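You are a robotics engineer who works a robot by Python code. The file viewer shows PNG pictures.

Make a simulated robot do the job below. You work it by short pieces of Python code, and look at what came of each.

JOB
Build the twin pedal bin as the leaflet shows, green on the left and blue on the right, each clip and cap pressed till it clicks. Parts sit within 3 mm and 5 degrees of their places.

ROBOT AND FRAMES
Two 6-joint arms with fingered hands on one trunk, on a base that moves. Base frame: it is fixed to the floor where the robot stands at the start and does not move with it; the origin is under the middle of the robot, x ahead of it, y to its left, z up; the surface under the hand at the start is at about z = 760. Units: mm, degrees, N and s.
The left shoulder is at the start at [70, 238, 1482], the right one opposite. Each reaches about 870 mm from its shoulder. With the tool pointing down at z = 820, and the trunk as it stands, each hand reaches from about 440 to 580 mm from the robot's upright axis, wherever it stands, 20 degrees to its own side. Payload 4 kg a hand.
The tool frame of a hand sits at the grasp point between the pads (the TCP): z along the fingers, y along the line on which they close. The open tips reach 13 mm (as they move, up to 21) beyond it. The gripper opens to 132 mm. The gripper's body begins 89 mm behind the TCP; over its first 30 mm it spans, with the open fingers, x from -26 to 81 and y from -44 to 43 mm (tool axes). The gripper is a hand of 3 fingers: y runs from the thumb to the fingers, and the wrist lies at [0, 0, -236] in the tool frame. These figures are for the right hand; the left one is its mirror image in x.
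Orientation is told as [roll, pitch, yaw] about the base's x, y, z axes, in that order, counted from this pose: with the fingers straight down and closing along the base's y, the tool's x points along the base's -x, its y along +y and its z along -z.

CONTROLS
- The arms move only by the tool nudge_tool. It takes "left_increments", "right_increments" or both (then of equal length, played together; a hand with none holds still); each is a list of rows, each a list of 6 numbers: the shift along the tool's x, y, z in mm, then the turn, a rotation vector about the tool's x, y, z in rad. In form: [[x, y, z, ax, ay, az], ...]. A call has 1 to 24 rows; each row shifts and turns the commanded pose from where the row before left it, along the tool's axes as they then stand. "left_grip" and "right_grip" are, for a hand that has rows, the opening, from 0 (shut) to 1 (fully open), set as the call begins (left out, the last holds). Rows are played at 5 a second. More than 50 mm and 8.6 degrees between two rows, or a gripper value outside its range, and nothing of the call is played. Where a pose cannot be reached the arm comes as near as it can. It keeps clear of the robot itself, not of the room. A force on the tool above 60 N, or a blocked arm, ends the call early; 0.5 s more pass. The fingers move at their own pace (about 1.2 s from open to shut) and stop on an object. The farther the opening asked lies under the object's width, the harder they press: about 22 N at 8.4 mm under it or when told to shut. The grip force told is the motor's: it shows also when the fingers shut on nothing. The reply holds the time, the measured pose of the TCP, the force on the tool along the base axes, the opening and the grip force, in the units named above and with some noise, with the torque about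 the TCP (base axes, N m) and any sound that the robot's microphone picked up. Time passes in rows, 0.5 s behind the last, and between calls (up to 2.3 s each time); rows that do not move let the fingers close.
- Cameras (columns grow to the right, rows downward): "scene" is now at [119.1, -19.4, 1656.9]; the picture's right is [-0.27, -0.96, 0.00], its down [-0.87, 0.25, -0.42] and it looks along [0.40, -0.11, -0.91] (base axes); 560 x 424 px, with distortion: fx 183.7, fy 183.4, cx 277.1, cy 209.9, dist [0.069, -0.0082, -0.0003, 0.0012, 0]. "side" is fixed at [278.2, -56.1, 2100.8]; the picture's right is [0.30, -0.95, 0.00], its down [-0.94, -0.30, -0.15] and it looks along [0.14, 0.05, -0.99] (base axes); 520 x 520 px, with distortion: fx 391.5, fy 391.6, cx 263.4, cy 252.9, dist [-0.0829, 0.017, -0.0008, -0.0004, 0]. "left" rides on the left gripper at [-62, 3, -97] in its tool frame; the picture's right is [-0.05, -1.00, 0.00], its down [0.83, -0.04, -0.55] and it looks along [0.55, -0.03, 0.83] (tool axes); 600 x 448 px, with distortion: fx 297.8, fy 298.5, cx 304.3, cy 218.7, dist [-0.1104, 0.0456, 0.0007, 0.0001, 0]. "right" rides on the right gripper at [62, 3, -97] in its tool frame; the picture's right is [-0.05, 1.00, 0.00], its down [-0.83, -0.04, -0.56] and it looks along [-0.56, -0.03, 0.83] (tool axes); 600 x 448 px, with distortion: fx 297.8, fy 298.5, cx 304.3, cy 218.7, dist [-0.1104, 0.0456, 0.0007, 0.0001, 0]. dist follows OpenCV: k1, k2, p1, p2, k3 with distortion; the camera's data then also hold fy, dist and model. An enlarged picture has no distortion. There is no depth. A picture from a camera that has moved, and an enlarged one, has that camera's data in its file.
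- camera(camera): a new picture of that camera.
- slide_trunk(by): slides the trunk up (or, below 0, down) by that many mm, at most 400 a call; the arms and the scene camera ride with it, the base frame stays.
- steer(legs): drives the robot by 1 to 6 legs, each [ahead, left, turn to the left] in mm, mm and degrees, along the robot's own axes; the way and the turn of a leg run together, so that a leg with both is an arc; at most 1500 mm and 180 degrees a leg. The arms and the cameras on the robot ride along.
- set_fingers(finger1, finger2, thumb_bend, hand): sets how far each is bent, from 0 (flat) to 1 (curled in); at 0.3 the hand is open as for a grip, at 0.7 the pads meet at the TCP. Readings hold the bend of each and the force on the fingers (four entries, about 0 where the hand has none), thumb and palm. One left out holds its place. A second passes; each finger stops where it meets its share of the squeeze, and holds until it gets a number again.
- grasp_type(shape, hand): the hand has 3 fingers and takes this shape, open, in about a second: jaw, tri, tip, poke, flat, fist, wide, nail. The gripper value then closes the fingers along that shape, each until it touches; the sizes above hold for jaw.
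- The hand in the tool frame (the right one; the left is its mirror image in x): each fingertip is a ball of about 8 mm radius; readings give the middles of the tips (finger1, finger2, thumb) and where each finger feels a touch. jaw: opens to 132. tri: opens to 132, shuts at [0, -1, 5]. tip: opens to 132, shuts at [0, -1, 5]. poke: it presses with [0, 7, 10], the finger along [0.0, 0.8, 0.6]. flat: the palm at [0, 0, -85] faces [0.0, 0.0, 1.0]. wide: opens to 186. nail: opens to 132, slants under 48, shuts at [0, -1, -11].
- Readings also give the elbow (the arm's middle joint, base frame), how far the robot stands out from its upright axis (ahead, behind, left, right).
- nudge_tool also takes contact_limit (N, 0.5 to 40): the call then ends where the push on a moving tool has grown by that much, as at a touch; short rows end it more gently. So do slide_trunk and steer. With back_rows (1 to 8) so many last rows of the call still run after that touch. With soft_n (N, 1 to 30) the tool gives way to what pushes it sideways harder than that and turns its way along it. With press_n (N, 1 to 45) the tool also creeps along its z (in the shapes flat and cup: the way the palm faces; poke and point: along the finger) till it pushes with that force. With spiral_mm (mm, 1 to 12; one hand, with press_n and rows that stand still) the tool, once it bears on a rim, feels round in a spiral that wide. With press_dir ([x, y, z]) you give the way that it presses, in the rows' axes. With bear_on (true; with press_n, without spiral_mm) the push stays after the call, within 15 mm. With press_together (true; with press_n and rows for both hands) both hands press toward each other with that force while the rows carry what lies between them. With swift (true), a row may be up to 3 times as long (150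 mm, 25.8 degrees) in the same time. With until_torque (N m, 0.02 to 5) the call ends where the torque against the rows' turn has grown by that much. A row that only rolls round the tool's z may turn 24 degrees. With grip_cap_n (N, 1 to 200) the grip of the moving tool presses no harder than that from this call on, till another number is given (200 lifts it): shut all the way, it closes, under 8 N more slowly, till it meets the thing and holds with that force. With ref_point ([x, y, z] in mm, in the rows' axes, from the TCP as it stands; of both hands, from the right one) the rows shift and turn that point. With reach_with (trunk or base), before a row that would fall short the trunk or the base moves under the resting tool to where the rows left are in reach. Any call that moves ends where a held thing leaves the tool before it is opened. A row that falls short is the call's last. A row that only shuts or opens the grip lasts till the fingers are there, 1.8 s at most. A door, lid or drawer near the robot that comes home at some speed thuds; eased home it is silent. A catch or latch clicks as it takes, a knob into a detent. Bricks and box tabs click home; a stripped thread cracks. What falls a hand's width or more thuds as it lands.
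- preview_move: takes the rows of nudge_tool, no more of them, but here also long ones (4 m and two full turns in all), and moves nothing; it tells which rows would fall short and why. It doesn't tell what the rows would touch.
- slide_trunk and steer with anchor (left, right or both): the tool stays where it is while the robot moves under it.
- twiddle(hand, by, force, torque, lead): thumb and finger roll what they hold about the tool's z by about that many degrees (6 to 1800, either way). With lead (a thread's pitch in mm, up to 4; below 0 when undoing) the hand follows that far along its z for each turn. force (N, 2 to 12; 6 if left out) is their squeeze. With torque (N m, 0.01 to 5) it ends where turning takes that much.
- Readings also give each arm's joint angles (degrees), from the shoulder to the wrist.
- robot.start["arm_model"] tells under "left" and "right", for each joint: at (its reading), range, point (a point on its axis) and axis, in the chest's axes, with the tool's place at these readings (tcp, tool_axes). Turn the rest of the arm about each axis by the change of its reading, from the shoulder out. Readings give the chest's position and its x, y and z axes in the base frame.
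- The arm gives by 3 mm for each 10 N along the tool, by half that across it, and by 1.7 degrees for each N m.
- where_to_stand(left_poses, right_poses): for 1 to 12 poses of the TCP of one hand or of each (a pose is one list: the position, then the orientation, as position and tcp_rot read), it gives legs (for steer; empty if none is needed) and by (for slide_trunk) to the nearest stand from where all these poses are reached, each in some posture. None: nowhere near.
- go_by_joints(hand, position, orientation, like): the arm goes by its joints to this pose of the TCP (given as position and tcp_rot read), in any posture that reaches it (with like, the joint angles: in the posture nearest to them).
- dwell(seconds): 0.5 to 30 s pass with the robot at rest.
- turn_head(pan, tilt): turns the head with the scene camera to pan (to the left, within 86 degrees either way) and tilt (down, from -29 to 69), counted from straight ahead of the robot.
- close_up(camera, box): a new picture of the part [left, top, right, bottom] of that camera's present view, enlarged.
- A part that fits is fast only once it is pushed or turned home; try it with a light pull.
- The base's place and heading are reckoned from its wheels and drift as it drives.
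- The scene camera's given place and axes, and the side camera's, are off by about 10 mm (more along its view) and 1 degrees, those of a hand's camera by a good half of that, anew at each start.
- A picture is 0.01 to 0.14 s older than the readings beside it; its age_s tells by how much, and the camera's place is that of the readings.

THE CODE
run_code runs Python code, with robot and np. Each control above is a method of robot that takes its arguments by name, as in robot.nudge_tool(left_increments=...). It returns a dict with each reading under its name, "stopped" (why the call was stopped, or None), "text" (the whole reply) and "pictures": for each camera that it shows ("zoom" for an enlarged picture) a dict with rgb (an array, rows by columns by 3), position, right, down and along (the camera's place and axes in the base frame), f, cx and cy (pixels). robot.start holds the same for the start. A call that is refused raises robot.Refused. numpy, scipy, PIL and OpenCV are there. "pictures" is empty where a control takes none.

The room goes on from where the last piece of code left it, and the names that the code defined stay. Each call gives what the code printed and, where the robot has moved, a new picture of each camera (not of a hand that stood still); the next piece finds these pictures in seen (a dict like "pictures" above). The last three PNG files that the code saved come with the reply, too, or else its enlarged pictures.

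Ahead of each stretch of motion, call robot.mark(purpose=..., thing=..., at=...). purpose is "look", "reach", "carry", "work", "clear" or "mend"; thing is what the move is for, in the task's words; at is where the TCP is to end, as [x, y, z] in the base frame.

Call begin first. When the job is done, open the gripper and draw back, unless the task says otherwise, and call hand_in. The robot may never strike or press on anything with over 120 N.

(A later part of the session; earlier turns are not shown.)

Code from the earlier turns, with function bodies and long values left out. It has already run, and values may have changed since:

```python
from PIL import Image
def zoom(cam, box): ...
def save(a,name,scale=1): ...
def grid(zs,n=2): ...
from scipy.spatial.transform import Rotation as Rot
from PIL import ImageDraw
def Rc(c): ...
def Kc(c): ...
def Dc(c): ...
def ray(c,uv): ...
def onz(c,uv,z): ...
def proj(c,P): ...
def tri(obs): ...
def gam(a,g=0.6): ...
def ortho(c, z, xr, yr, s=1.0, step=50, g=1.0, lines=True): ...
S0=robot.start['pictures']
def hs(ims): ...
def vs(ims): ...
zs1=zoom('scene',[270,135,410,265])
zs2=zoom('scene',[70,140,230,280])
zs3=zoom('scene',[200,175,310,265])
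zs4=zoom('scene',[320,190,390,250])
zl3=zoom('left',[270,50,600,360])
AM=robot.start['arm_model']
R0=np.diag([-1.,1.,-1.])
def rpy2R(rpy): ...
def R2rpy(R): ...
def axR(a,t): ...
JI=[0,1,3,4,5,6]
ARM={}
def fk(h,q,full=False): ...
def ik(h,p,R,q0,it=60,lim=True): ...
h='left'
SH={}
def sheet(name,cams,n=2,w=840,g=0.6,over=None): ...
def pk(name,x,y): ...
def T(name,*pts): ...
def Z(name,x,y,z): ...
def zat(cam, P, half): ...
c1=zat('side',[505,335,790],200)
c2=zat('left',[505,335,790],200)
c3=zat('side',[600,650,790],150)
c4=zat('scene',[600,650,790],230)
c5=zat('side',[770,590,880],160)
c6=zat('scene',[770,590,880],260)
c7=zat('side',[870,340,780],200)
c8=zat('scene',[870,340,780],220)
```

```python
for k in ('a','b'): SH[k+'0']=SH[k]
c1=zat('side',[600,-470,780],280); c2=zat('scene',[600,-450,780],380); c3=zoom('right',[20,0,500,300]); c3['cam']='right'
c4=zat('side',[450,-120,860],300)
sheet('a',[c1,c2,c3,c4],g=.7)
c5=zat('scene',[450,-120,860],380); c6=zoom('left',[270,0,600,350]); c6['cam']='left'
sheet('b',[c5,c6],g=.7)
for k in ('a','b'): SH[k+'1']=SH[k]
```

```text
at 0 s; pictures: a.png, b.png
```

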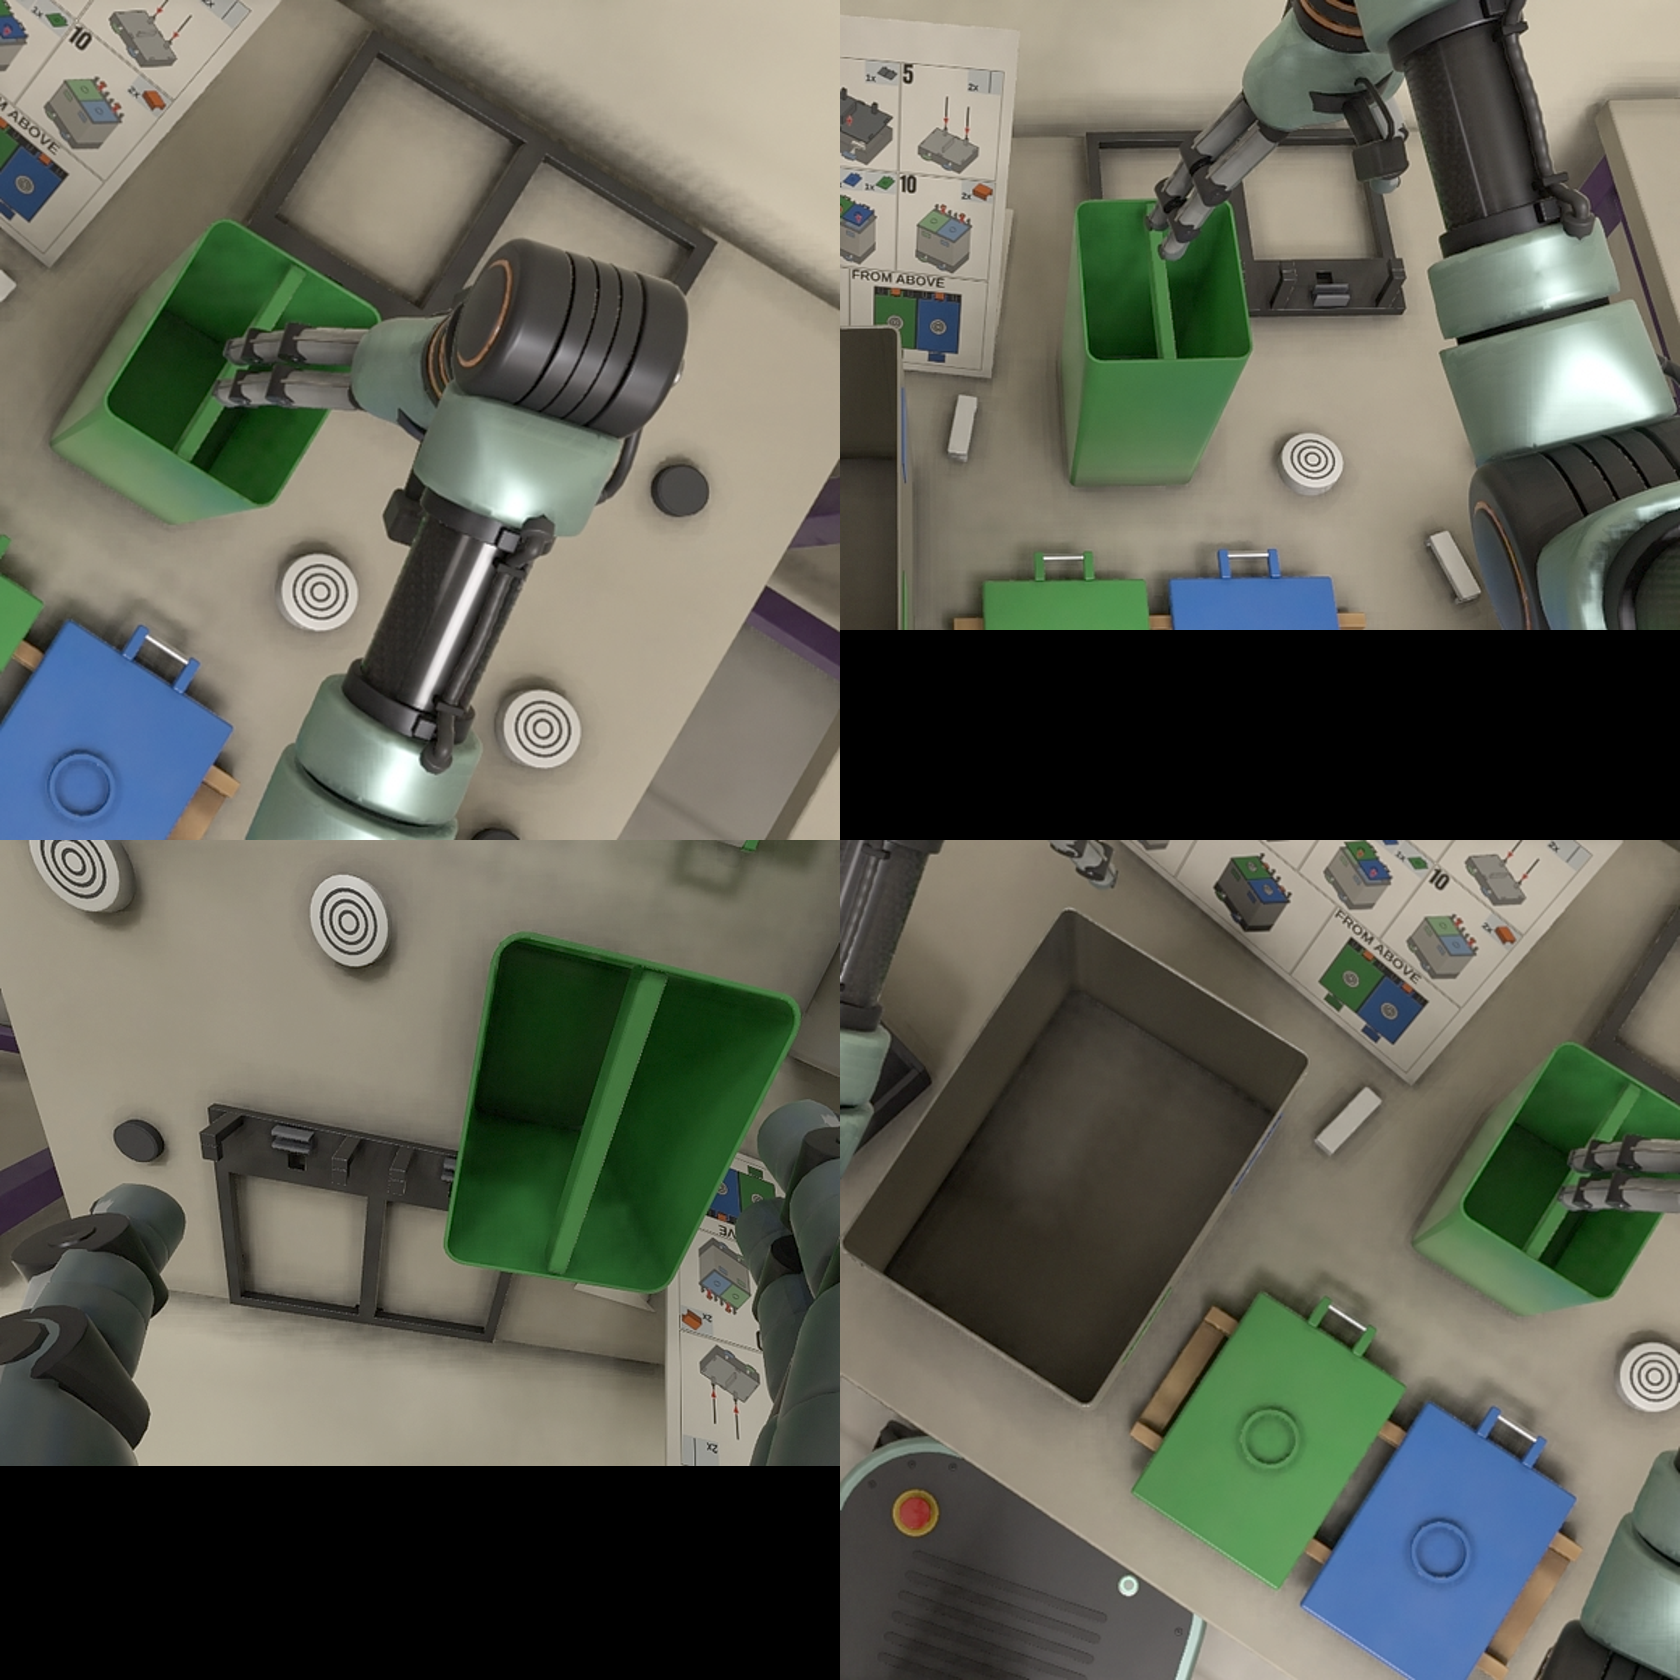

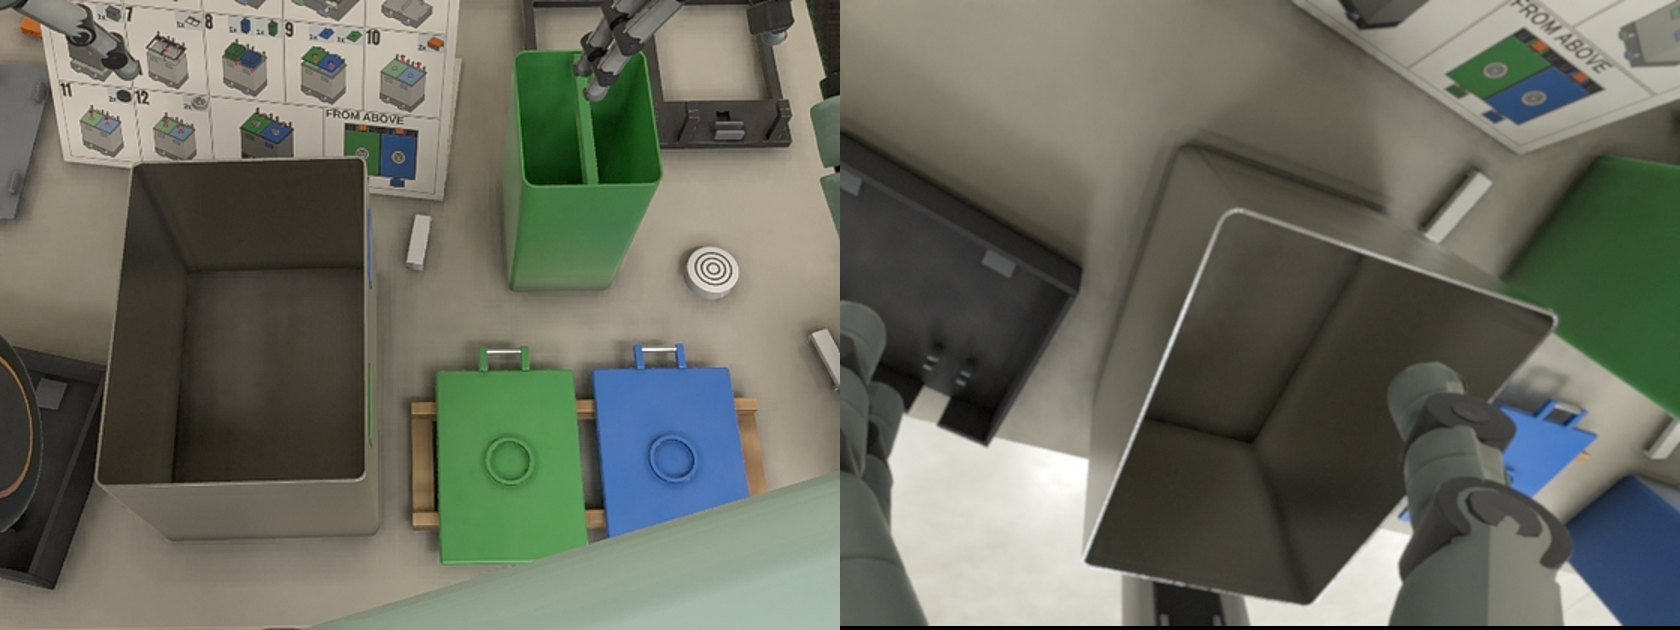

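```python
from scipy.optimize import least_squares
F={
'baseBL':[('a0',383,78),('a0',1005,42)],
'baseFL':[('a0',70,353),('a0',953,419)],
'baseBR':[('a0',767,497),('a0',1606,379)],
'baseBRb':[('a0',784,515),('a0',1613,333)],
'padLFL':[('a0',421,243),('a0',1181,181)],
'padLFR':[('a0',459,282),('a0',1241,211)],
'baseFR':[('b1',989,446),('b1',52,588)],
'notchLL':[('a0',146,436),('a0',1067,468)],
'gpFL':[('a0',114,1440),('a0',1059,1438)],'gpFR':[('a0',231,1518),('a0',1171,1437)],
'gpBL':[('a0',161,1375),('a0',1083,1375)],'gpBR':[('a0',277,1453),('a0',1190,1374)],
'bpFL':[('a0',282,1553),('a0',1215,1436)],
'glevBL':[('a0',509,997),('a0',1250,1031)],'blevBL':[('a0',677,1105),('a0',1389,1029)],
'gaxR':[('a0',366,1331),('a0',1230,1270)],'baxR':[('a0',536,1443),('a0',1379,1268)],
'rodL':[('b0',314,209),('b0',1048,216)],'rodR':[('b0',438,290),('b0',1154,214)],
'blkFL':[('b0',428,498),('b0',1286,428)],'blkFR':[('b0',619,622),('b0',1439,428)],'blkBR':[('b0',672,548),('b0',1452,374)],'blkFRb':[('b0',657,680),('b0',1495,465)],
'deckFL':[('b0',91,1243),('b0',931,1353)],
'guideR':[('b0',639,1167),('b0',1383,1034)],
'cap1':[('a1',320,592),('a1',1312,458),('a1',349,922)],'cap2':[('a1',542,729),('a1',74,860)],
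'filt1':[('a1',682,491),('a1',137,1140)],
'frFarL':[('a1',375,29),('a1',1087,132),('a1',493,1341)],'frFarR':[('a1',718,241),('a1',230,1303)],'frNearR':[('a1',1405,310),('a1',209,1110)],
'leafBR':[('a1',52,267),('a1',1411,1084),('a1',991,377),('b1',443,200),('b1',1520,153)],
'leafb':[('a1',25,184),('a1',1389,1011),('a1',939,325),('b1',1534,98),('a1',722,1190)],
'leafg':[('a1',1351,979),('b1',1494,70)],
'blidBR':[('a1',233,729),('b1',730,368),('b1',1596,435)],
'gring':[('a1',1270,1437),('b1',510,460)],'bring':[('a1',80,784),('b1',674,458)],
'shBL':[('a1',1068,908),('b1',134,164),('b1',1231,210)],'shBR':[('a1',1308,1057),('b1',366,157),('b1',1557,319)],
'shFL':[('b1',98,482),('b1',1084,563)],'shFR':[('a1',1090,1404),('b1',364,480),('b1',1310,604)],
'ghand':[('a1',188,459),('a1',1169,358),('a1',655,977)],
'wc1a':[('a1',1369,1087),('b1',416,215),('b1',1479,171)],'wc1b':[('a1',1381,1101),('b1',431,216),('b1',1491,181)],
'wc1c':[('a1',1330,1150),('b1',424,264),('b1',1440,242)],
}
def corr(c,x):
    R=Rc(c); R2=Rot.from_rotvec(np.radians(x[3:6])).as_matrix().T@R
    d=dict(c); d['position']=np.array(c['position'])+R.T@x[:3]; d['right'],d['down'],d['along']=R2
    return d
CN=['side','scene','left','right']
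def bundle(F,extra=None):
    names=list(F); obs={n:[pk(*o) for o in F[n]] for n in names}
    P0=np.array([tri(obs[n])[0] for n in names])
    sig={'side':[7,7,14,.8,.8,.8],'scene':[7,7,14,.8,.8,.8],'left':[4,4,4,.4,.4,.4],'right':[4,4,4,.4,.4,.4]}
    def res(x):
        r=[];cx={k:x[6*i:6*i+6] for i,k in enumerate(CN)};P=x[24:].reshape(-1,3);cache={}
        for n,p in zip(names,P):
            for c,uv in obs[n]:
                if id(c) not in cache: cache[id(c)]=corr(c,cx[c['cam']])
                r+=list((proj(cache[id(c)],p)[0]-uv)/(1.0 if not n.startswith('sh') else 2.5))
        for k in CN: r+=list(cx[k]/sig[k])
        for n in ('baseBRb','blkFRb'): r.append((P[names.index(n),2]-760)/3)
        for a,b in (('baseBL','baseFL'),('baseBL','baseBR'),('baseBL','baseFR'),('frFarL','frFarR'),('frFarL','frNearR'),('cap1','cap2'),('gring','bring'),('baseBRb','blkFRb')):
            r.append((P[names.index(a),2]-P[names.index(b),2])/1.0)
        return np.array(r)
    s=least_squares(res,np.r_[np.zeros(24),P0.ravel()],loss='soft_l1',x_scale='jac')
    return {k:s.x[6*i:6*i+6] for i,k in enumerate(CN)},dict(zip(names,s.x[24:].reshape(-1,3))),s
CX,PT,s=bundle(F)
print(CX); print('rms',np.sqrt(np.mean(s.fun**2)))
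for n in PT: print(n,PT[n])
```

```text
{'side': array([-5.29, -2.74,  5.66, -1.01, -0.11, -0.83]), 'scene': array([ 7.56, -3.59, -5.94, -0.19, -0.11,  0.08]), 'left': array([ 0.53,  2.85, -5.96, -0.21,  0.49,  0.46]), 'right': array([ 0.74, -3.96,  4.46,  0.32,  0.01,  0.09])}
rms 0.7402070656390873
baseBL [625.72 405.06 814.27]
baseFL [452.16 499.11 814.19]
baseBR [490.03 161.7  814.63]
baseBRb [493.59 160.6  759.79]
padLFL [564.95 374.06 767.89]
padLFR [551.97 348.73 767.67]
baseFR [314.42 250.52 813.47]
notchLL [425.73 450.29 814.96]
gpFL [465.94 730.22 794.53]
gpFR [452.65 680.18 789.29]
gpBL [495.47 722.61 794.22]
gpBR [481.17 670.38 793.56]
bpFL [445.28 654.38 794.55]
glevBL [677.02 656.85 788.38]
blevBL [656.3  580.2  789.57]
gaxR [537.44 661.61 784.24]
baxR [516.44 584.23 785.45]
rodL [ 745.89  579.87 1024.55]
rodR [ 730.92  526.34 1025.26]
blkFL [729.17 607.24 820.57]
blkFR [703.88 513.55 818.33]
blkBR [739.49 502.32 822.95]
blkFRb [703.92 514.13 759.9 ]
deckFL [799.52 504.5  773.76]
guideR [902.6  252.43 813.44]
cap1 [ 449.03 -437.69  780.24]
cap2 [ 407.41 -604.89  780.18]
filt1 [ 596.32 -660.79  766.86]
frFarL [ 843.86 -365.8   778.67]
frFarR [ 771.86 -635.53  778.77]
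frNearR [ 568.89 -580.53  778.55]
leafBR [ 610.5  -198.59  765.29]
leafb [ 650.38 -160.69  806.36]
leafg [ 665.34 -125.84  803.34]
blidBR [ 341.27 -404.56  790.77]
gring [ 313.27 -172.99  795.05]
bring [ 273.98 -317.21  795.06]
shBL [603.41  79.91 969.57]
shBR [ 555.52 -105.85  970.18]
shFL [340.62 148.5  970.82]
shFR [291.29 -38.81 968.97]
ghand [ 473.93 -284.33  976.73]
wc1a [ 596.38 -165.94  772.44]
wc1b [ 589.26 -178.68  773.86]
wc1c [ 538.17 -154.18  776.73]
at 0 s; pictures: none, as the robot has not moved
```

```python
def Rz(a): return Rot.from_euler('z',a,degrees=True).as_matrix()
def Rx(a): return Rot.from_euler('x',a,degrees=True).as_matrix()
def Ry(a): return Rot.from_euler('y',a,degrees=True).as_matrix()
def down(yaw): return Rz(yaw)@R0
A=lambda *a: np.array(a,float)
ST=dict(robot.start)
def upd(r):
    for k,v in r.items():
        if k not in('pictures',): ST[k]=v
    return r
def pose(h): return np.array(ST[h+'_position'],float),rpy2R(ST[h+'_tcp_rot'])
def chest(stand=None):
    if stand is None: return np.array(ST['chest position'],float),np.array(ST['chest axes'],float).T
    x,y,psi,z=stand
    return A(x,y,z)+Rz(psi)@A(8.4,1.5,0),Rz(psi)
def solve(h,p,R,stand=None,q0=None):
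    cp,cR=chest(stand)
    q0=ST[h+'_joint angles'] if q0 is None else q0
    return ik(h,cR.T@(np.array(p)-cp),cR.T@R,q0)
def margin(h,q):
    r=ARM[h]['rng']; m=np.minimum(q-r[:,0],r[:,1]-q); m[2]=999; m[3]=min(q[3]-22,m[3]); return m.min()
TH=-15.7
def uv2xy(u,v): return (Rz(TH)@A(u,v,0))[:2]
def xy2uv(p): return (Rz(-TH)@A(p[0],p[1],0))[:2]
BY=-28.8; BC=A(470.6,329,760)
def B(x,y,z): return BC+Rz(BY)@A(x,y,z)
PO=[(A(586,669,786),down(TH)),(A(586,669,880),down(TH)),(A(565,592,786),down(TH)),(B(-11,68,25),down(BY)),(B(-11,-68,25),down(BY)),(B(-11,-68,125),down(BY))]
best=[]
for u in (-40,0):
  for v in (200,250,300):
    for psi in (-25,-15.7,-5):
      for z in (1300,1350,1400):
        st=(*uv2xy(u,v),psi,z); ms=[]
        for p,R in PO:
            q,e=solve('left',p,R,st); ms.append(margin('left',q) if e<1 else -e)
        best.append((min(ms),u,v,psi,z,np.round(ms)))
best.sort(key=lambda b:-b[0])
for b in best[:10]: print(b)
for n in ('baseBL','baseFL','baseFR','gpFL','shFL','rodL','deckFL','leafBR','frFarR'): print(n,xy2uv(PT[n]))
# the robot's own base and the table edge
print(xy2uv(onz(corr(pk('a0',100,1590)[0],CX['side']),pk('a0',100,1590)[1],760)))
```

```text
(np.float64(12.361313187417124), -40, 200, -25, 1400, array([18., 44., 41., 35., 23., 12.]))
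(np.float64(9.77834199954029), -40, 250, -25, 1400, array([34., 47., 47., 32., 14., 10.]))
(np.float64(8.384519541847848), -40, 200, -15.7, 1400, array([ 8., 35., 35., 31., 13.,  9.]))
(np.float64(6.508921183863183), 0, 200, -15.7, 1400, array([24., 38., 43., 32., 12.,  7.]))
(np.float64(5.649486515598344), 0, 250, -25, 1400, array([43., 30., 48., 33., 12.,  6.]))
(np.float64(5.367625105462736), -40, 200, -15.7, 1350, array([28., 30., 35., 23., 11.,  5.]))
(np.float64(5.32383898501152), -40, 250, -25, 1350, array([47., 15., 44., 24., 12.,  5.]))
(np.float64(2.8671674952655763), -40, 200, -25, 1350, array([34.,  6., 47., 28., 21.,  3.]))
(np.float64(2.710310410941311), 0, 200, -15.7, 1350, array([39., 37., 38., 23., 10.,  3.]))
(np.float64(-16.554816094507835), -40, 300, -25, 1400, array([ 45.,  46.,  43.,  29.,   6., -17.]))
baseBL [492.77 559.26]
baseFL [300.23 602.85]
baseFR [234.9  326.26]
gpFL [250.96 829.06]
shFL [287.73 235.13]
rodL [561.15 760.07]
deckFL [633.17 702.03]
leafBR [641.46 -25.98]
frFarR [ 915.04 -402.95]
[200.58 818.12]
at 0 s; pictures: none, as the robot has not moved
```

```python
c1=zoom('side',[0,150,370,520]); c2=zoom('left',[200,280,450,448]); c3=zoom('scene',[0,150,220,340]); c4=zoom('side',[380,200,520,480])
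sheet('a',[c1,c4,c2,c3],g=.8)
```

```text
at 0 s; pictures: a.png
```

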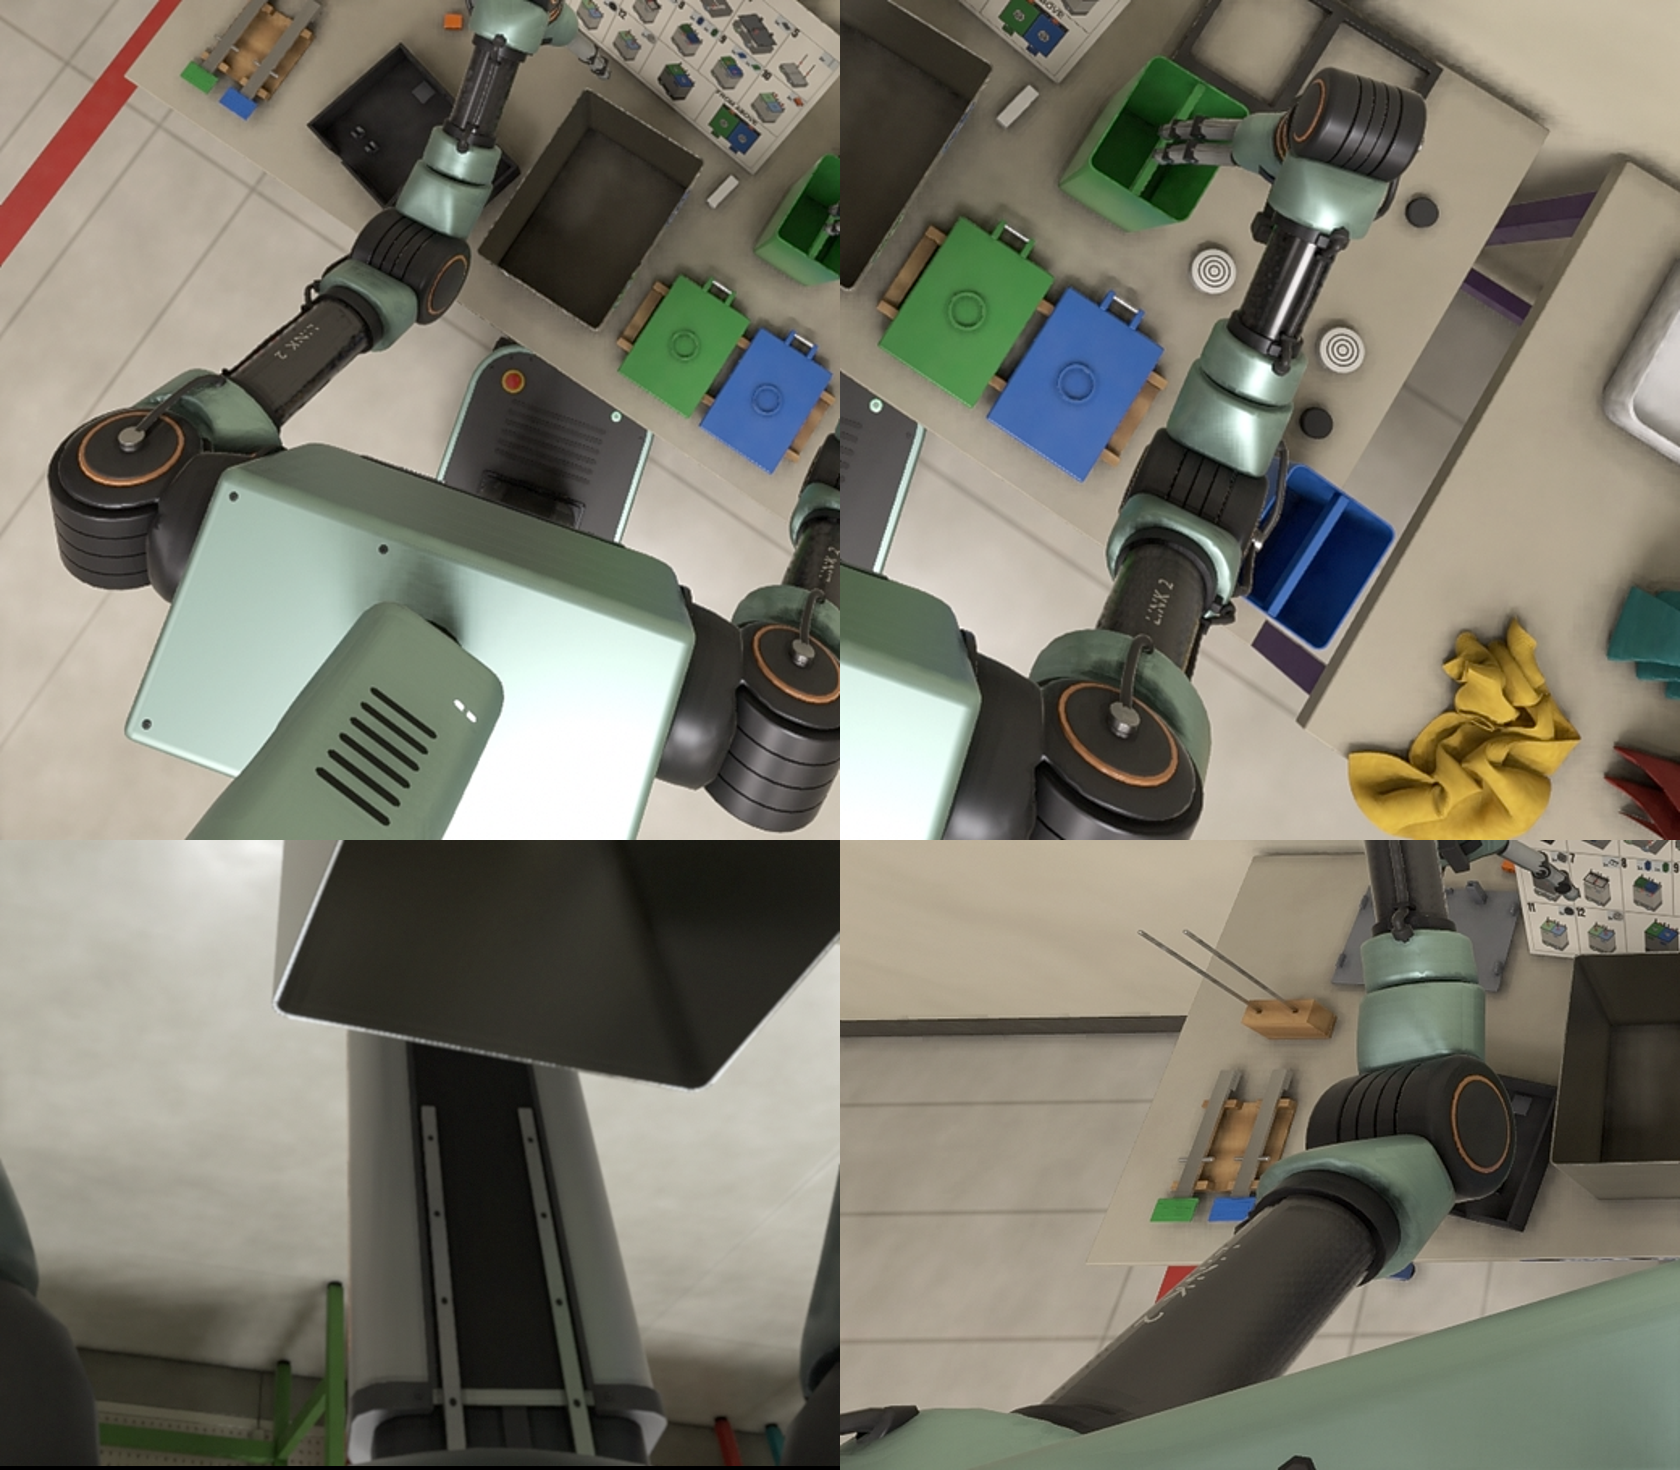

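```python
def interp(a,b,t):
    return a[0]+(b[0]-a[0])*t, a[1]@Rot.from_rotvec(Rot.from_matrix(a[1].T@b[1]).as_rotvec()*t).as_matrix()
def ang(Ra,Rb): return np.degrees(np.linalg.norm(Rot.from_matrix(Ra.T@Rb).as_rotvec()))
def dense(W,blend=40):
    # W: list of (p,R); corners rounded
    out=[W[0]];cur=W[0]
    for i in range(1,len(W)):
        if i<len(W)-1:
            b=W[i][2] if len(W[i])>2 else blend
            l0=max(np.linalg.norm(W[i][0]-W[i-1][0]),1e-6);l1=max(np.linalg.norm(W[i+1][0]-W[i][0]),1e-6)
            a=interp(W[i],W[i-1],min(.5,b/l0));c=interp(W[i],W[i+1],min(.5,b/l1))
            out+=[interp(cur,a,t) for t in np.linspace(0,1,21)[1:]]
            out+=[interp(interp(a,W[i],t),interp(W[i],c,t),t) for t in np.linspace(0,1,13)[1:]]
            cur=c
        else: out+=[interp(cur,W[i],t) for t in np.linspace(0,1,21)[1:]]
    return out
def effort(D,v,w):
    return np.r_[0,np.cumsum([max(np.linalg.norm(b[0]-a[0])/v,ang(a[1],b[1])/w,1e-9) for a,b in zip(D,D[1:])])]
def profile(n):
    k=np.arange(n)+.5
    sp=np.minimum(1,np.minimum((k+.3)/2.0,(n-k+.2)/2.6))
    return np.cumsum(sp)/sp.sum(),sp.sum()/sp.max()
def nrows(L):
    n=1
    while profile(n)[1]<L: n+=1
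    return n
def sample(D,E,n):
    out=[]
    for s in profile(n)[0]*E[-1]:
        i=min(max(np.searchsorted(E,s),1),len(E)-1)
        out.append(interp(D[i-1],D[i],np.clip((s-E[i-1])/(E[i]-E[i-1]),0,1)))
    return out
def incs(p0,S):
    rows=[];p,R=p0[:2]
    for p2,R2 in S:
        rows.append([float(x) for x in np.r_[R.T@(p2-p),Rot.from_matrix(R.T@R2).as_rotvec()]]);p,R=p2,R2
    return rows
def plan(paths,v=45,w=7.8,blend=40,nmin=1):
    Ds={h:dense([pose(h)]+[tuple([np.array(x[0],float)]+list(x[1:])) for x in W],blend) for h,W in paths.items()}
    Es={h:effort(D,v,w) for h,D in Ds.items()}
    n=max([nrows(E[-1]) for E in Es.values()]+[nmin])
    return {h:sample(Ds[h],Es[h],n) for h in Ds}
def check(Ss,stand=None,quiet=False,q0=None):
    ok=True
    for h,S in Ss.items():
        q=np.array(ST[h+'_joint angles'] if q0 is None else q0[h]);ms=[];dq=0
        for p,R in S:
            q2,e=solve(h,p,R,stand,q);dq=max(dq,np.abs(q2-q).max());q=q2;ms.append(margin(h,q) if e<1 else -e)
        if not quiet: print(h,'rows',len(S),'margins',np.round(ms).astype(int).tolist(),'dq',round(dq),'q',np.round(q))
        ok&=min(ms)>-1
    return ok
def brief(r,hands=('left','right')):
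    s='t=%.1f stop=%s'%(r['time'],r['stopped'])
    for h in hands:
        s+='\n %s p=%s rpy=%s F=%s M=%s w=%.1f gf=%.1f ff=%s q=%s'%(h,r[h+'_position'],r[h+'_tcp_rot'],r[h+'_force'],r[h+'_moment'],r[h+'_gripper_width'],r[h+'_grasp_force'],r[h+'_finger forces'],np.round(r[h+'_joint angles']).astype(int).tolist())
    known=tuple(k+':' for k in robot.start)
    ex=[l for l in r['text'].split('\n') if l.strip() and not l.startswith(known)]
    print(s+('\n NOTE '+' | '.join(ex) if ex else ''))
def play(Ss,grip=None,tail=0,quiet=False,**kw):
    rows={h:incs(pose(h),S)+[[0.]*6]*tail for h,S in Ss.items()}
    n=len(next(iter(rows.values()))); nch=-(-n//24); sz=-(-n//nch)
    for i in range(0,n,sz):
        a={h+'_increments':rows[h][i:i+sz] for h in rows}
        if grip and i==0: a.update({h+'_grip':float(g) for h,g in grip.items()})
        r=upd(robot.nudge_tool(**a,**kw))
        if r['stopped']: break
    if not quiet: brief(r,list(Ss))
    return r
def move(paths,grip=None,v=45,w=7.8,blend=40,nmin=1,tail=0,force=False,quiet=False,**kw):
    Ss=plan(paths,v,w,blend,nmin)
    if not check(Ss,quiet=True):
        check(Ss)
        if not force: raise RuntimeError('out of reach in my model')
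    return play(Ss,grip,tail,quiet,**kw)
def preview(paths,**kw):
    Ss=plan(paths,**kw); check(Ss)
    a={}
    for h,S in Ss.items():
        k=-(-len(S)//24); S2=S[k-1::k]+([S[-1]] if len(S)%k else [])
        a[h+'_increments']=incs(pose(h),S2[-24:])
    print(robot.preview_move(**a)['text'])
def mark(purpose,thing,at): robot.mark(purpose=purpose,thing=thing,at=[round(float(x),1) for x in at])
def leg_to(x,y,psi):
    x0,y0,h0=ST['robot x, y, heading']; d=Rz(-h0)@A(x-x0,y-y0,0); t=np.radians(psi-h0)
    if abs(t)>1e-4:
        V=np.array([[np.sin(t),-(1-np.cos(t))],[1-np.cos(t),np.sin(t)]])/t; d=np.linalg.solve(V,d[:2])
    return [float(d[0]),float(d[1]),float(psi-h0)]
def after_drive(h,x,y,psi,dz=0):
    x0,y0,h0=ST['robot x, y, heading']; p,R=pose(h)
    return A(x,y,dz)+Rz(psi-h0)@(p-A(x0,y0,0))
sx,sy=uv2xy(-40,205)
print(leg_to(sx,sy,-25),after_drive('left',sx,sy,-25),after_drive('right',sx,sy,-25))
mark('reach','green pedal',[586,669,786])
r=upd(robot.steer(legs=[leg_to(sx,sy,-25)])); brief(r); print(r['robot x, y, heading'],sx,sy)
r=upd(robot.slide_trunk(by=-80)); brief(r); print(r['chest position'],r['chest axes'])
```

```text
[-26.413092921015668, 211.6566588803563, -25.0] [ 620.34   79.08 1108.6 ] [ 344.28 -319.6  1079.6 ]
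t=2.3 stop=None
 left p=[619.5, 89.3, 1109.7] rpy=[0.0, 0.1, -24.6] F=[-0.1, -0.5, -0.6] M=[0.03, 0.03, 0.01] w=131.9 gf=0.1 ff=[0.0, 0.0, 0.0, 0.1, 0.1, 0.1] q=[40, -13, 0, 71, -11, -111, 94]
 right p=[346.8, -310.9, 1080.5] rpy=[0.0, 0.1, -24.6] F=[0.2, 0.3, 1.0] M=[0.03, -0.01, 0.03] w=131.6 gf=0.1 ff=[0.0, 0.0, 0.0, 0.1, 0.1, 0.0] q=[23, 18, 0, 92, 18, -115, -89]
[18.8, 214.0, -24.9] 16.965421567992898 208.1758258564627
t=3.8 stop=None
 left p=[621.1, 87.1, 1029.8] rpy=[0.1, 0.1, -24.6] F=[-0.2, 0.4, 0.6] M=[0.02, 0.0, -0.01] w=131.9 gf=0.0 ff=[0.1, 0.0, 0.0, 0.1, 0.0, 0.0] q=[40, -13, 0, 72, -11, -111, 94]
 right p=[346.6, -314.0, 1000.0] rpy=[0.1, 0.1, -24.6] F=[0.3, 0.9, -0.8] M=[0.0, 0.03, 0.02] w=131.6 gf=0.0 ff=[0.0, 0.0, 0.1, 0.0, 0.0, 0.0] q=[23, 18, 0, 92, 18, -115, -89]
[24.8, 211.8, 1401.5] [[0.9088, -0.4172, -0.0032], [0.4172, 0.9088, 0.0009], [0.0025, -0.0021, 1.0]]
at 4 s; pictures: scene, right, left, side
```

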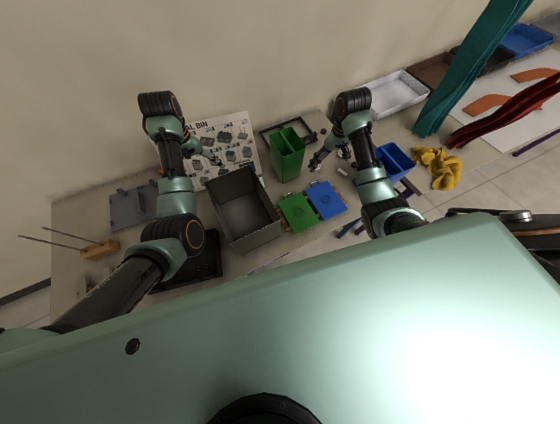

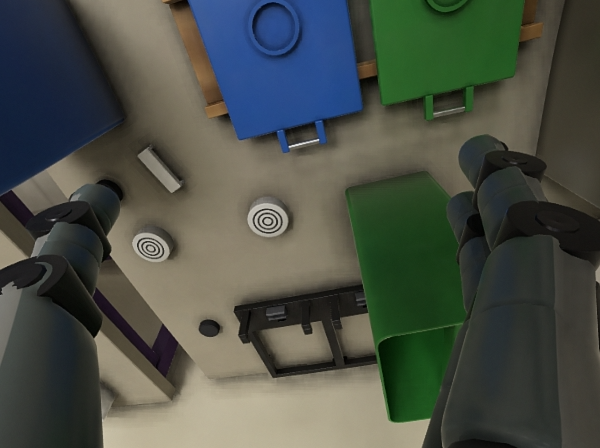

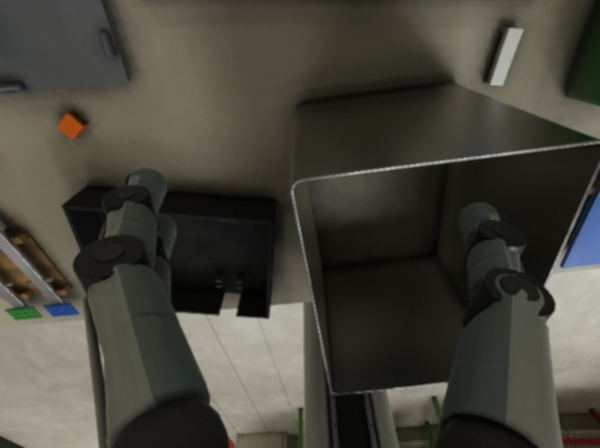

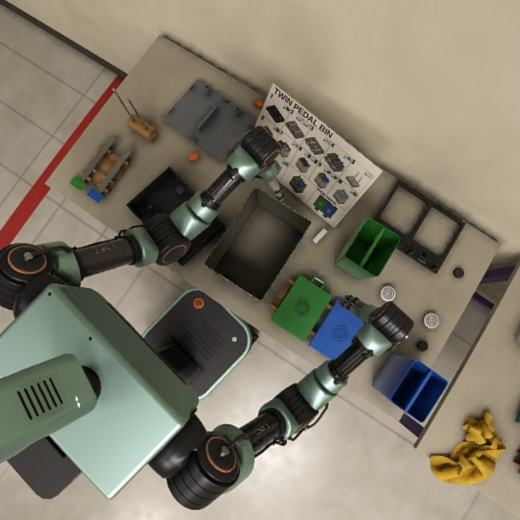

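```python
def zm(cam,box):
    z=zoom(cam,box); z['cam']=cam; return z
c1=zat('side',[860,340,780],195); c2=zat('side',[705,-470,780],185); c3=zm('right',[220,270,400,400]); c4=zm('right',[190,0,370,160])
sheet('a',[c1,c2,c3,c4],g=[.7,.55,.55,.8]); SH['a2']=SH['a']
c1=zm('right',[90,130,310,290]); c2=zm('left',[0,0,160,150]); c3=zm('left',[440,10,580,110]); c4=zm('left',[0,170,300,340])
sheet('b',[c1,c2,c3,c4],g=[.8,.7,.8,.55]); SH['b2']=SH['b']
```

```text
at 4 s; pictures: a.png, b.png
```

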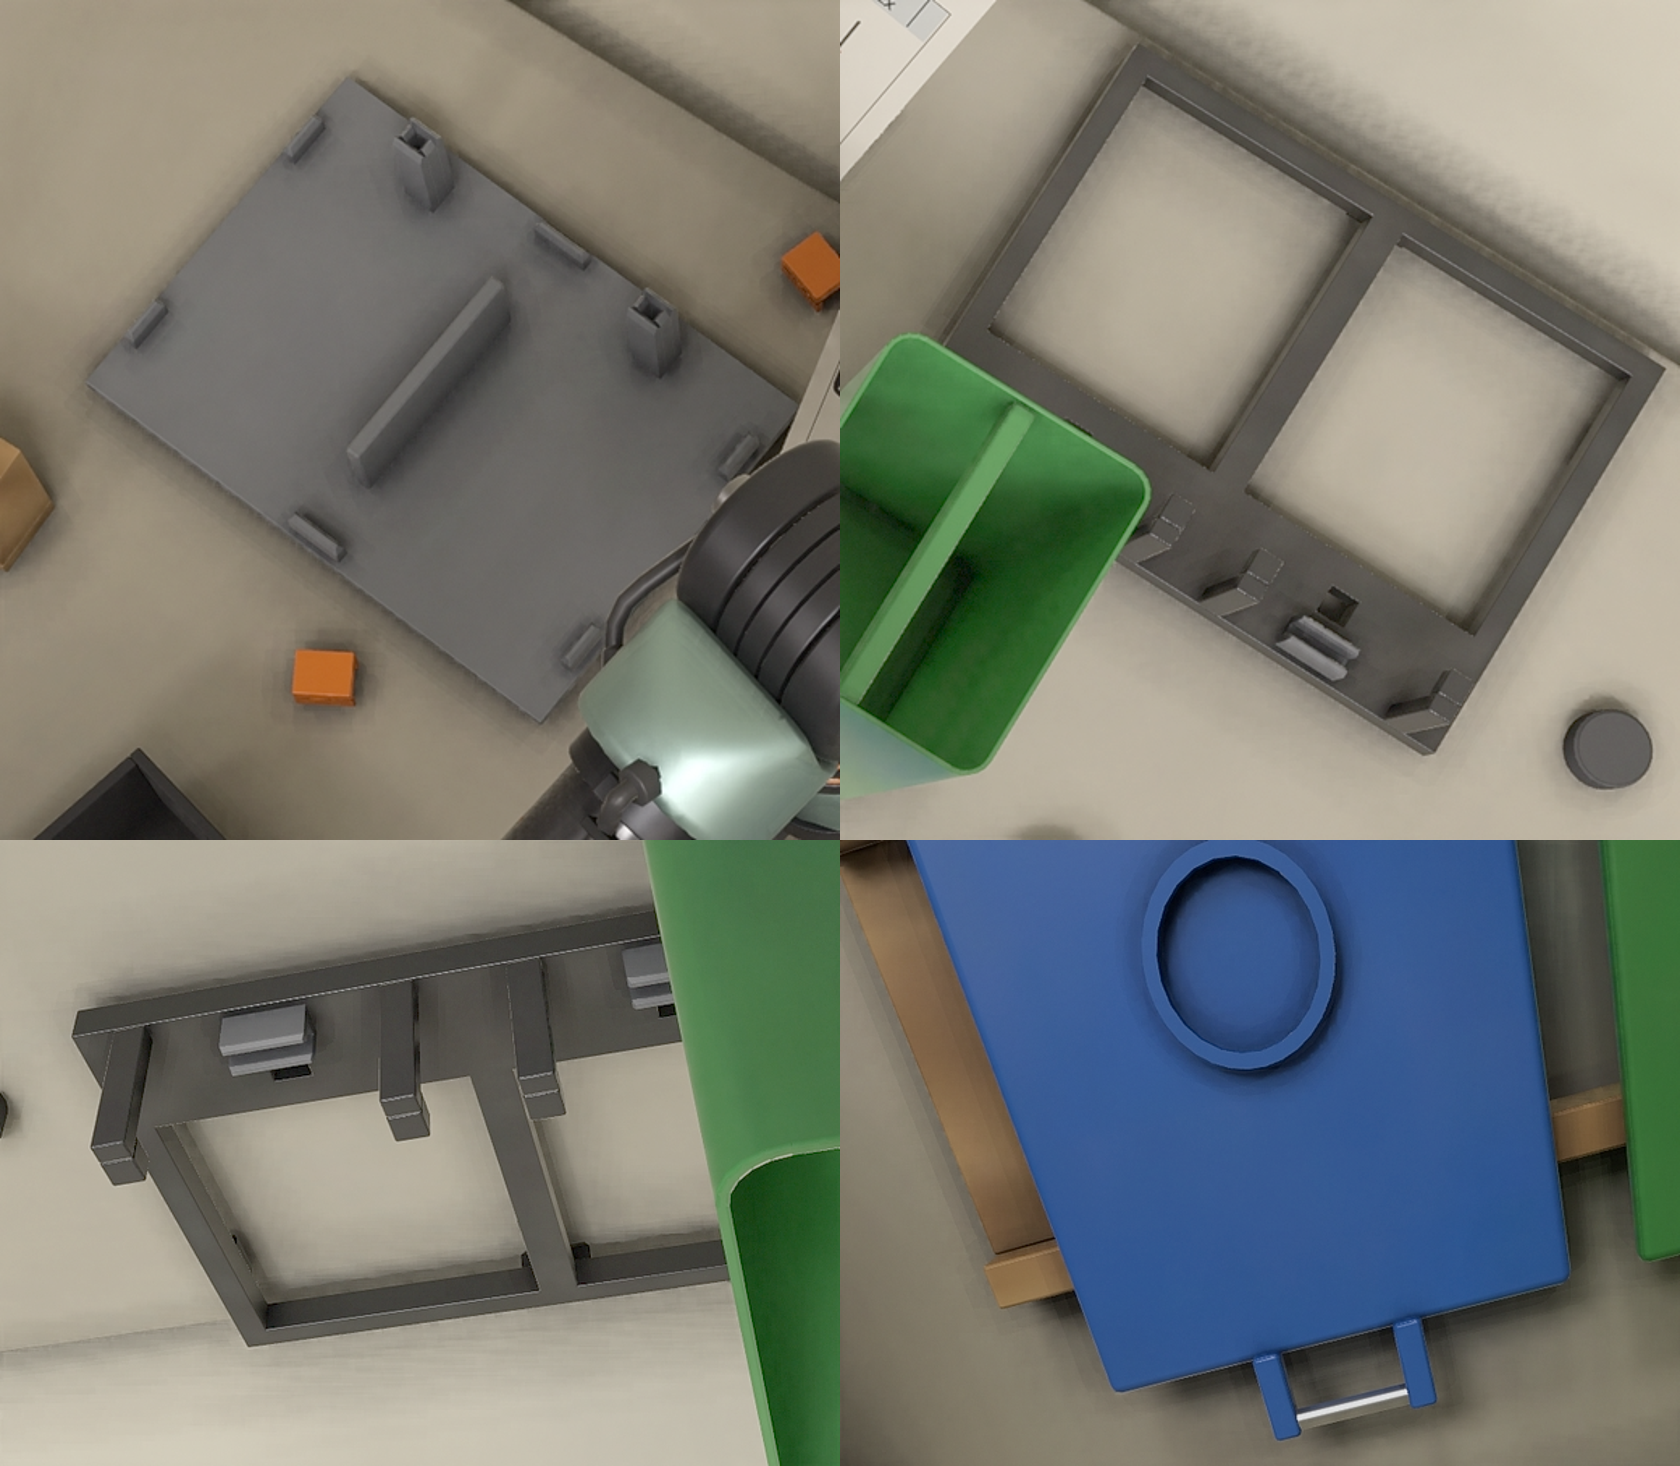

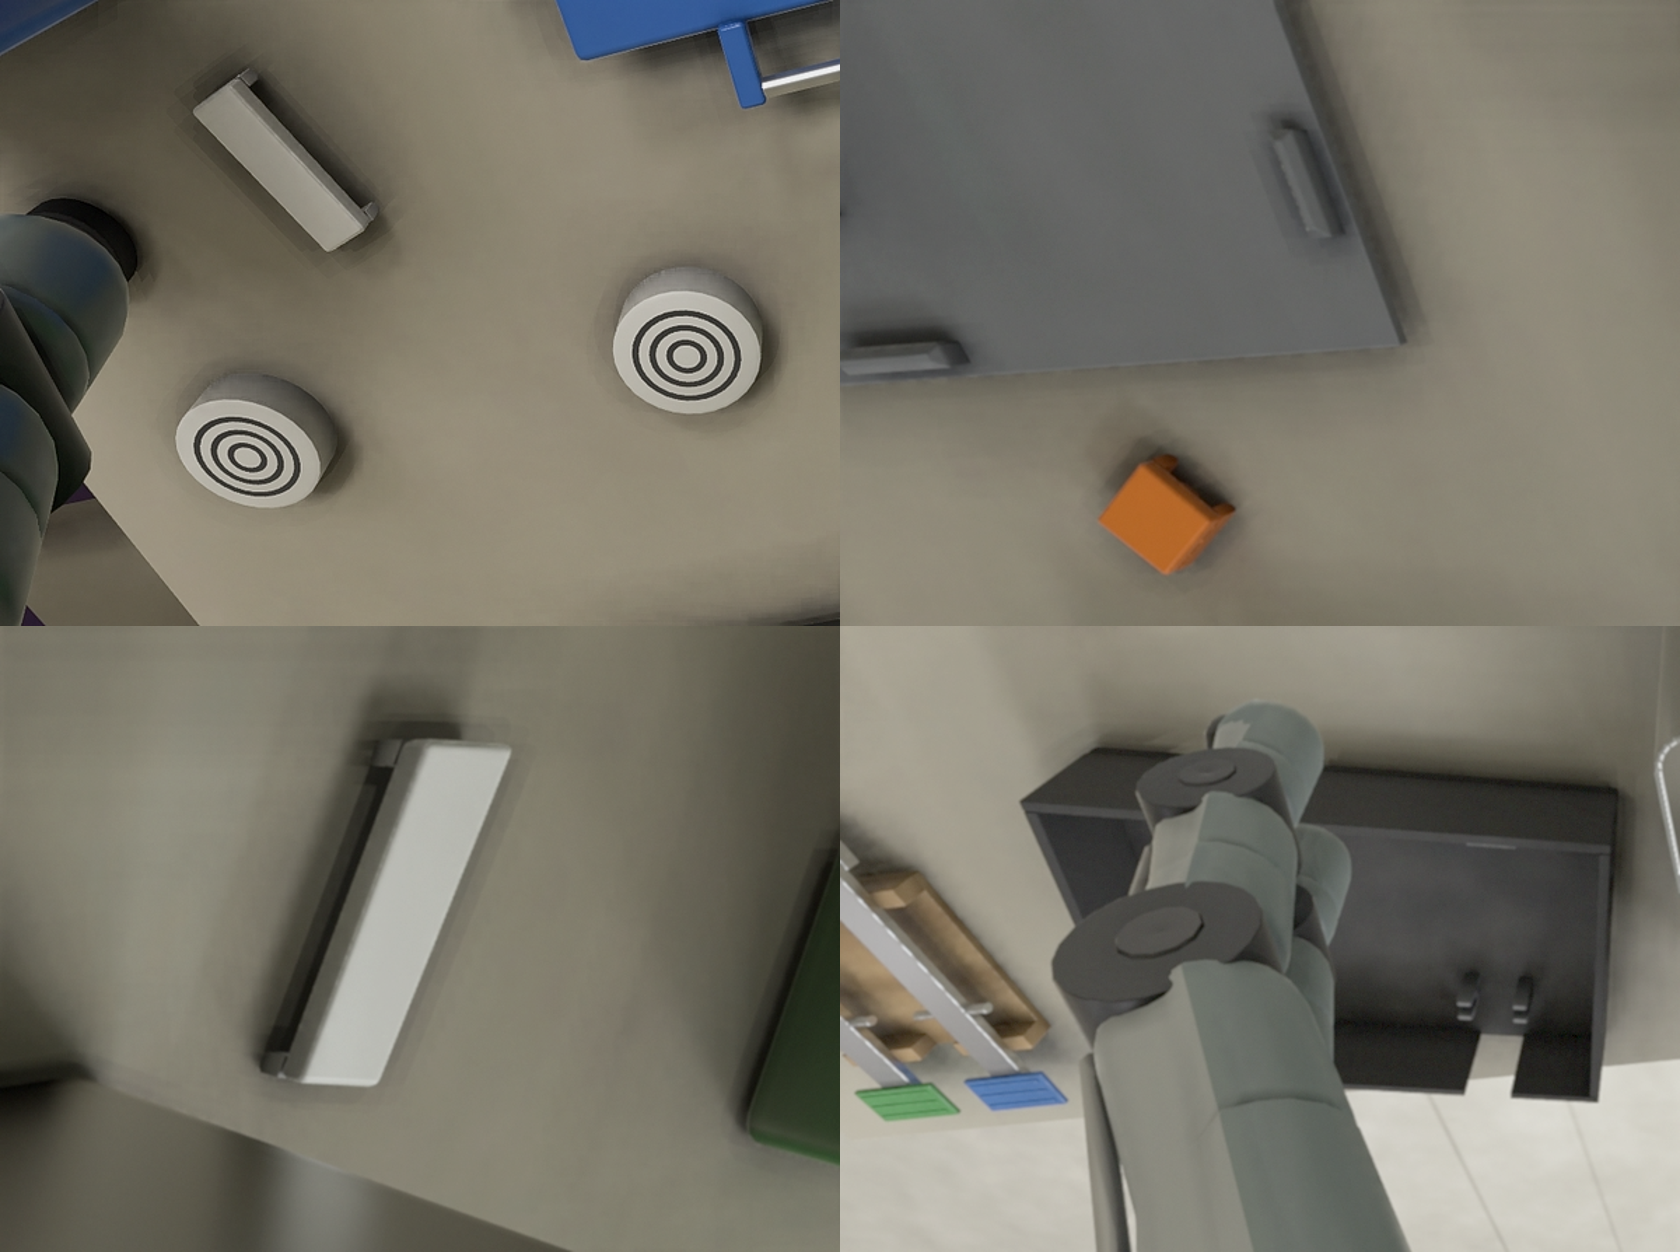

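```python
W={'left':[(A(530,330,1010),down(-22),120),(A(535,560,950),down(-17),80),(A(584,670,880),down(TH))]}
preview(W)
mark('reach','green pedal',[584,670,880])
r=move(W,grip={'left':0.40})
```

```text
left rows 16 margins [2, -9, -32, -50, -56, -43, -6, 8, 21, 33, 28, -5, 13, -35, -109, -136] dq 32 q [-66. 114.   0.  71. 154. -26.  57.]
left hand would fall short: row 2, 3, 4, 5, 6, 7, 8 (row 2: joint 5 at its end (1 is at the shoulder); short by 11.0 mm and 0.0 degrees; another posture of the arm reaches the last pose; with reach_with the robot looks for a place from which the rows are in reach)
left fingertips at the last pose, as now bent (base frame): [[614.0, 739.0, 874.0], [591.0, 746.0, 874.0], [562.0, 599.0, 875.0]]
left rows 16 margins [2, -9, -32, -50, -56, -43, -6, 8, 21, 33, 28, -5, 13, -35, -109, -136] dq 32 q [-66. 114.   0.  71. 154. -26.  57.]
Traceback (most recent call last):
  File "code15", line 5, in <module>
    r=move(W,grip={'left':0.40})
  File "code13", line 74, in move
    if not force: raise RuntimeError('out of reach in my model')
                  ^^^^^^^^^^^^^^^^^^^^^^^^^^^^^^^^^^^^^^^^^^^^^^
RuntimeError: out of reach in my model
at 4 s; pictures: scene, side
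```

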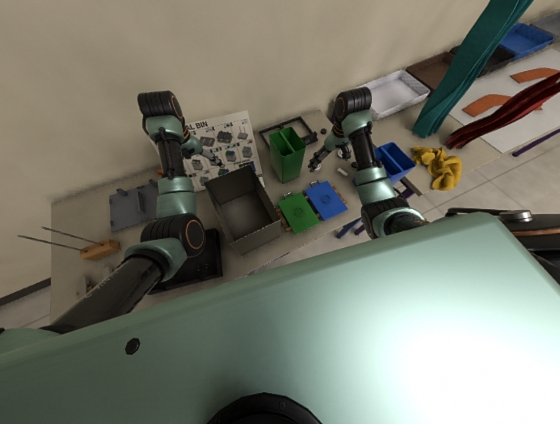

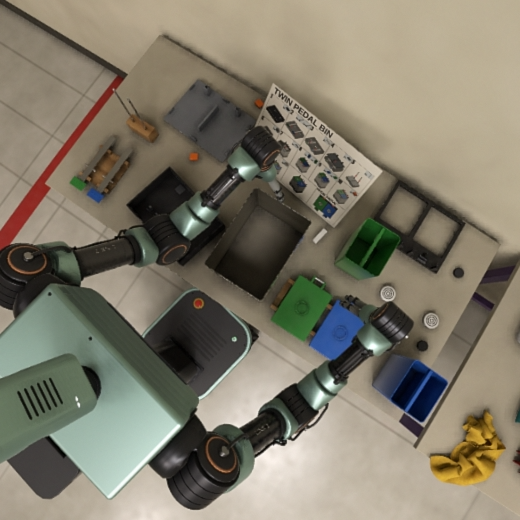

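```python
def margin(h,q):
    r=ARM[h]['rng']; m=np.minimum(q-r[:,0],r[:,1]-q); m[2]=999; m[3]=min(q[3]-18,m[3]); m[1]=min(m[1],76-q[1]); return m.min()
W={'left':[(A(650,260,1000),down(-23),80),(A(590,450,900),down(-19),80),(A(584,670,875),down(TH))]}
preview(W)
```

```text
left rows 16 margins [4, 2, 1, 2, 3, 5, 8, 12, 18, 24, 30, 24, 19, 16, 15, 15] dq 6 q [-13.  61.   0.  67.  68. -67.  77.]
every row is in reach
left fingertips at the last pose, as now bent (base frame): [[614.0, 739.0, 869.0], [591.0, 746.0, 869.0], [562.0, 599.0, 871.0]]
at 4 s; pictures: scene, side
```

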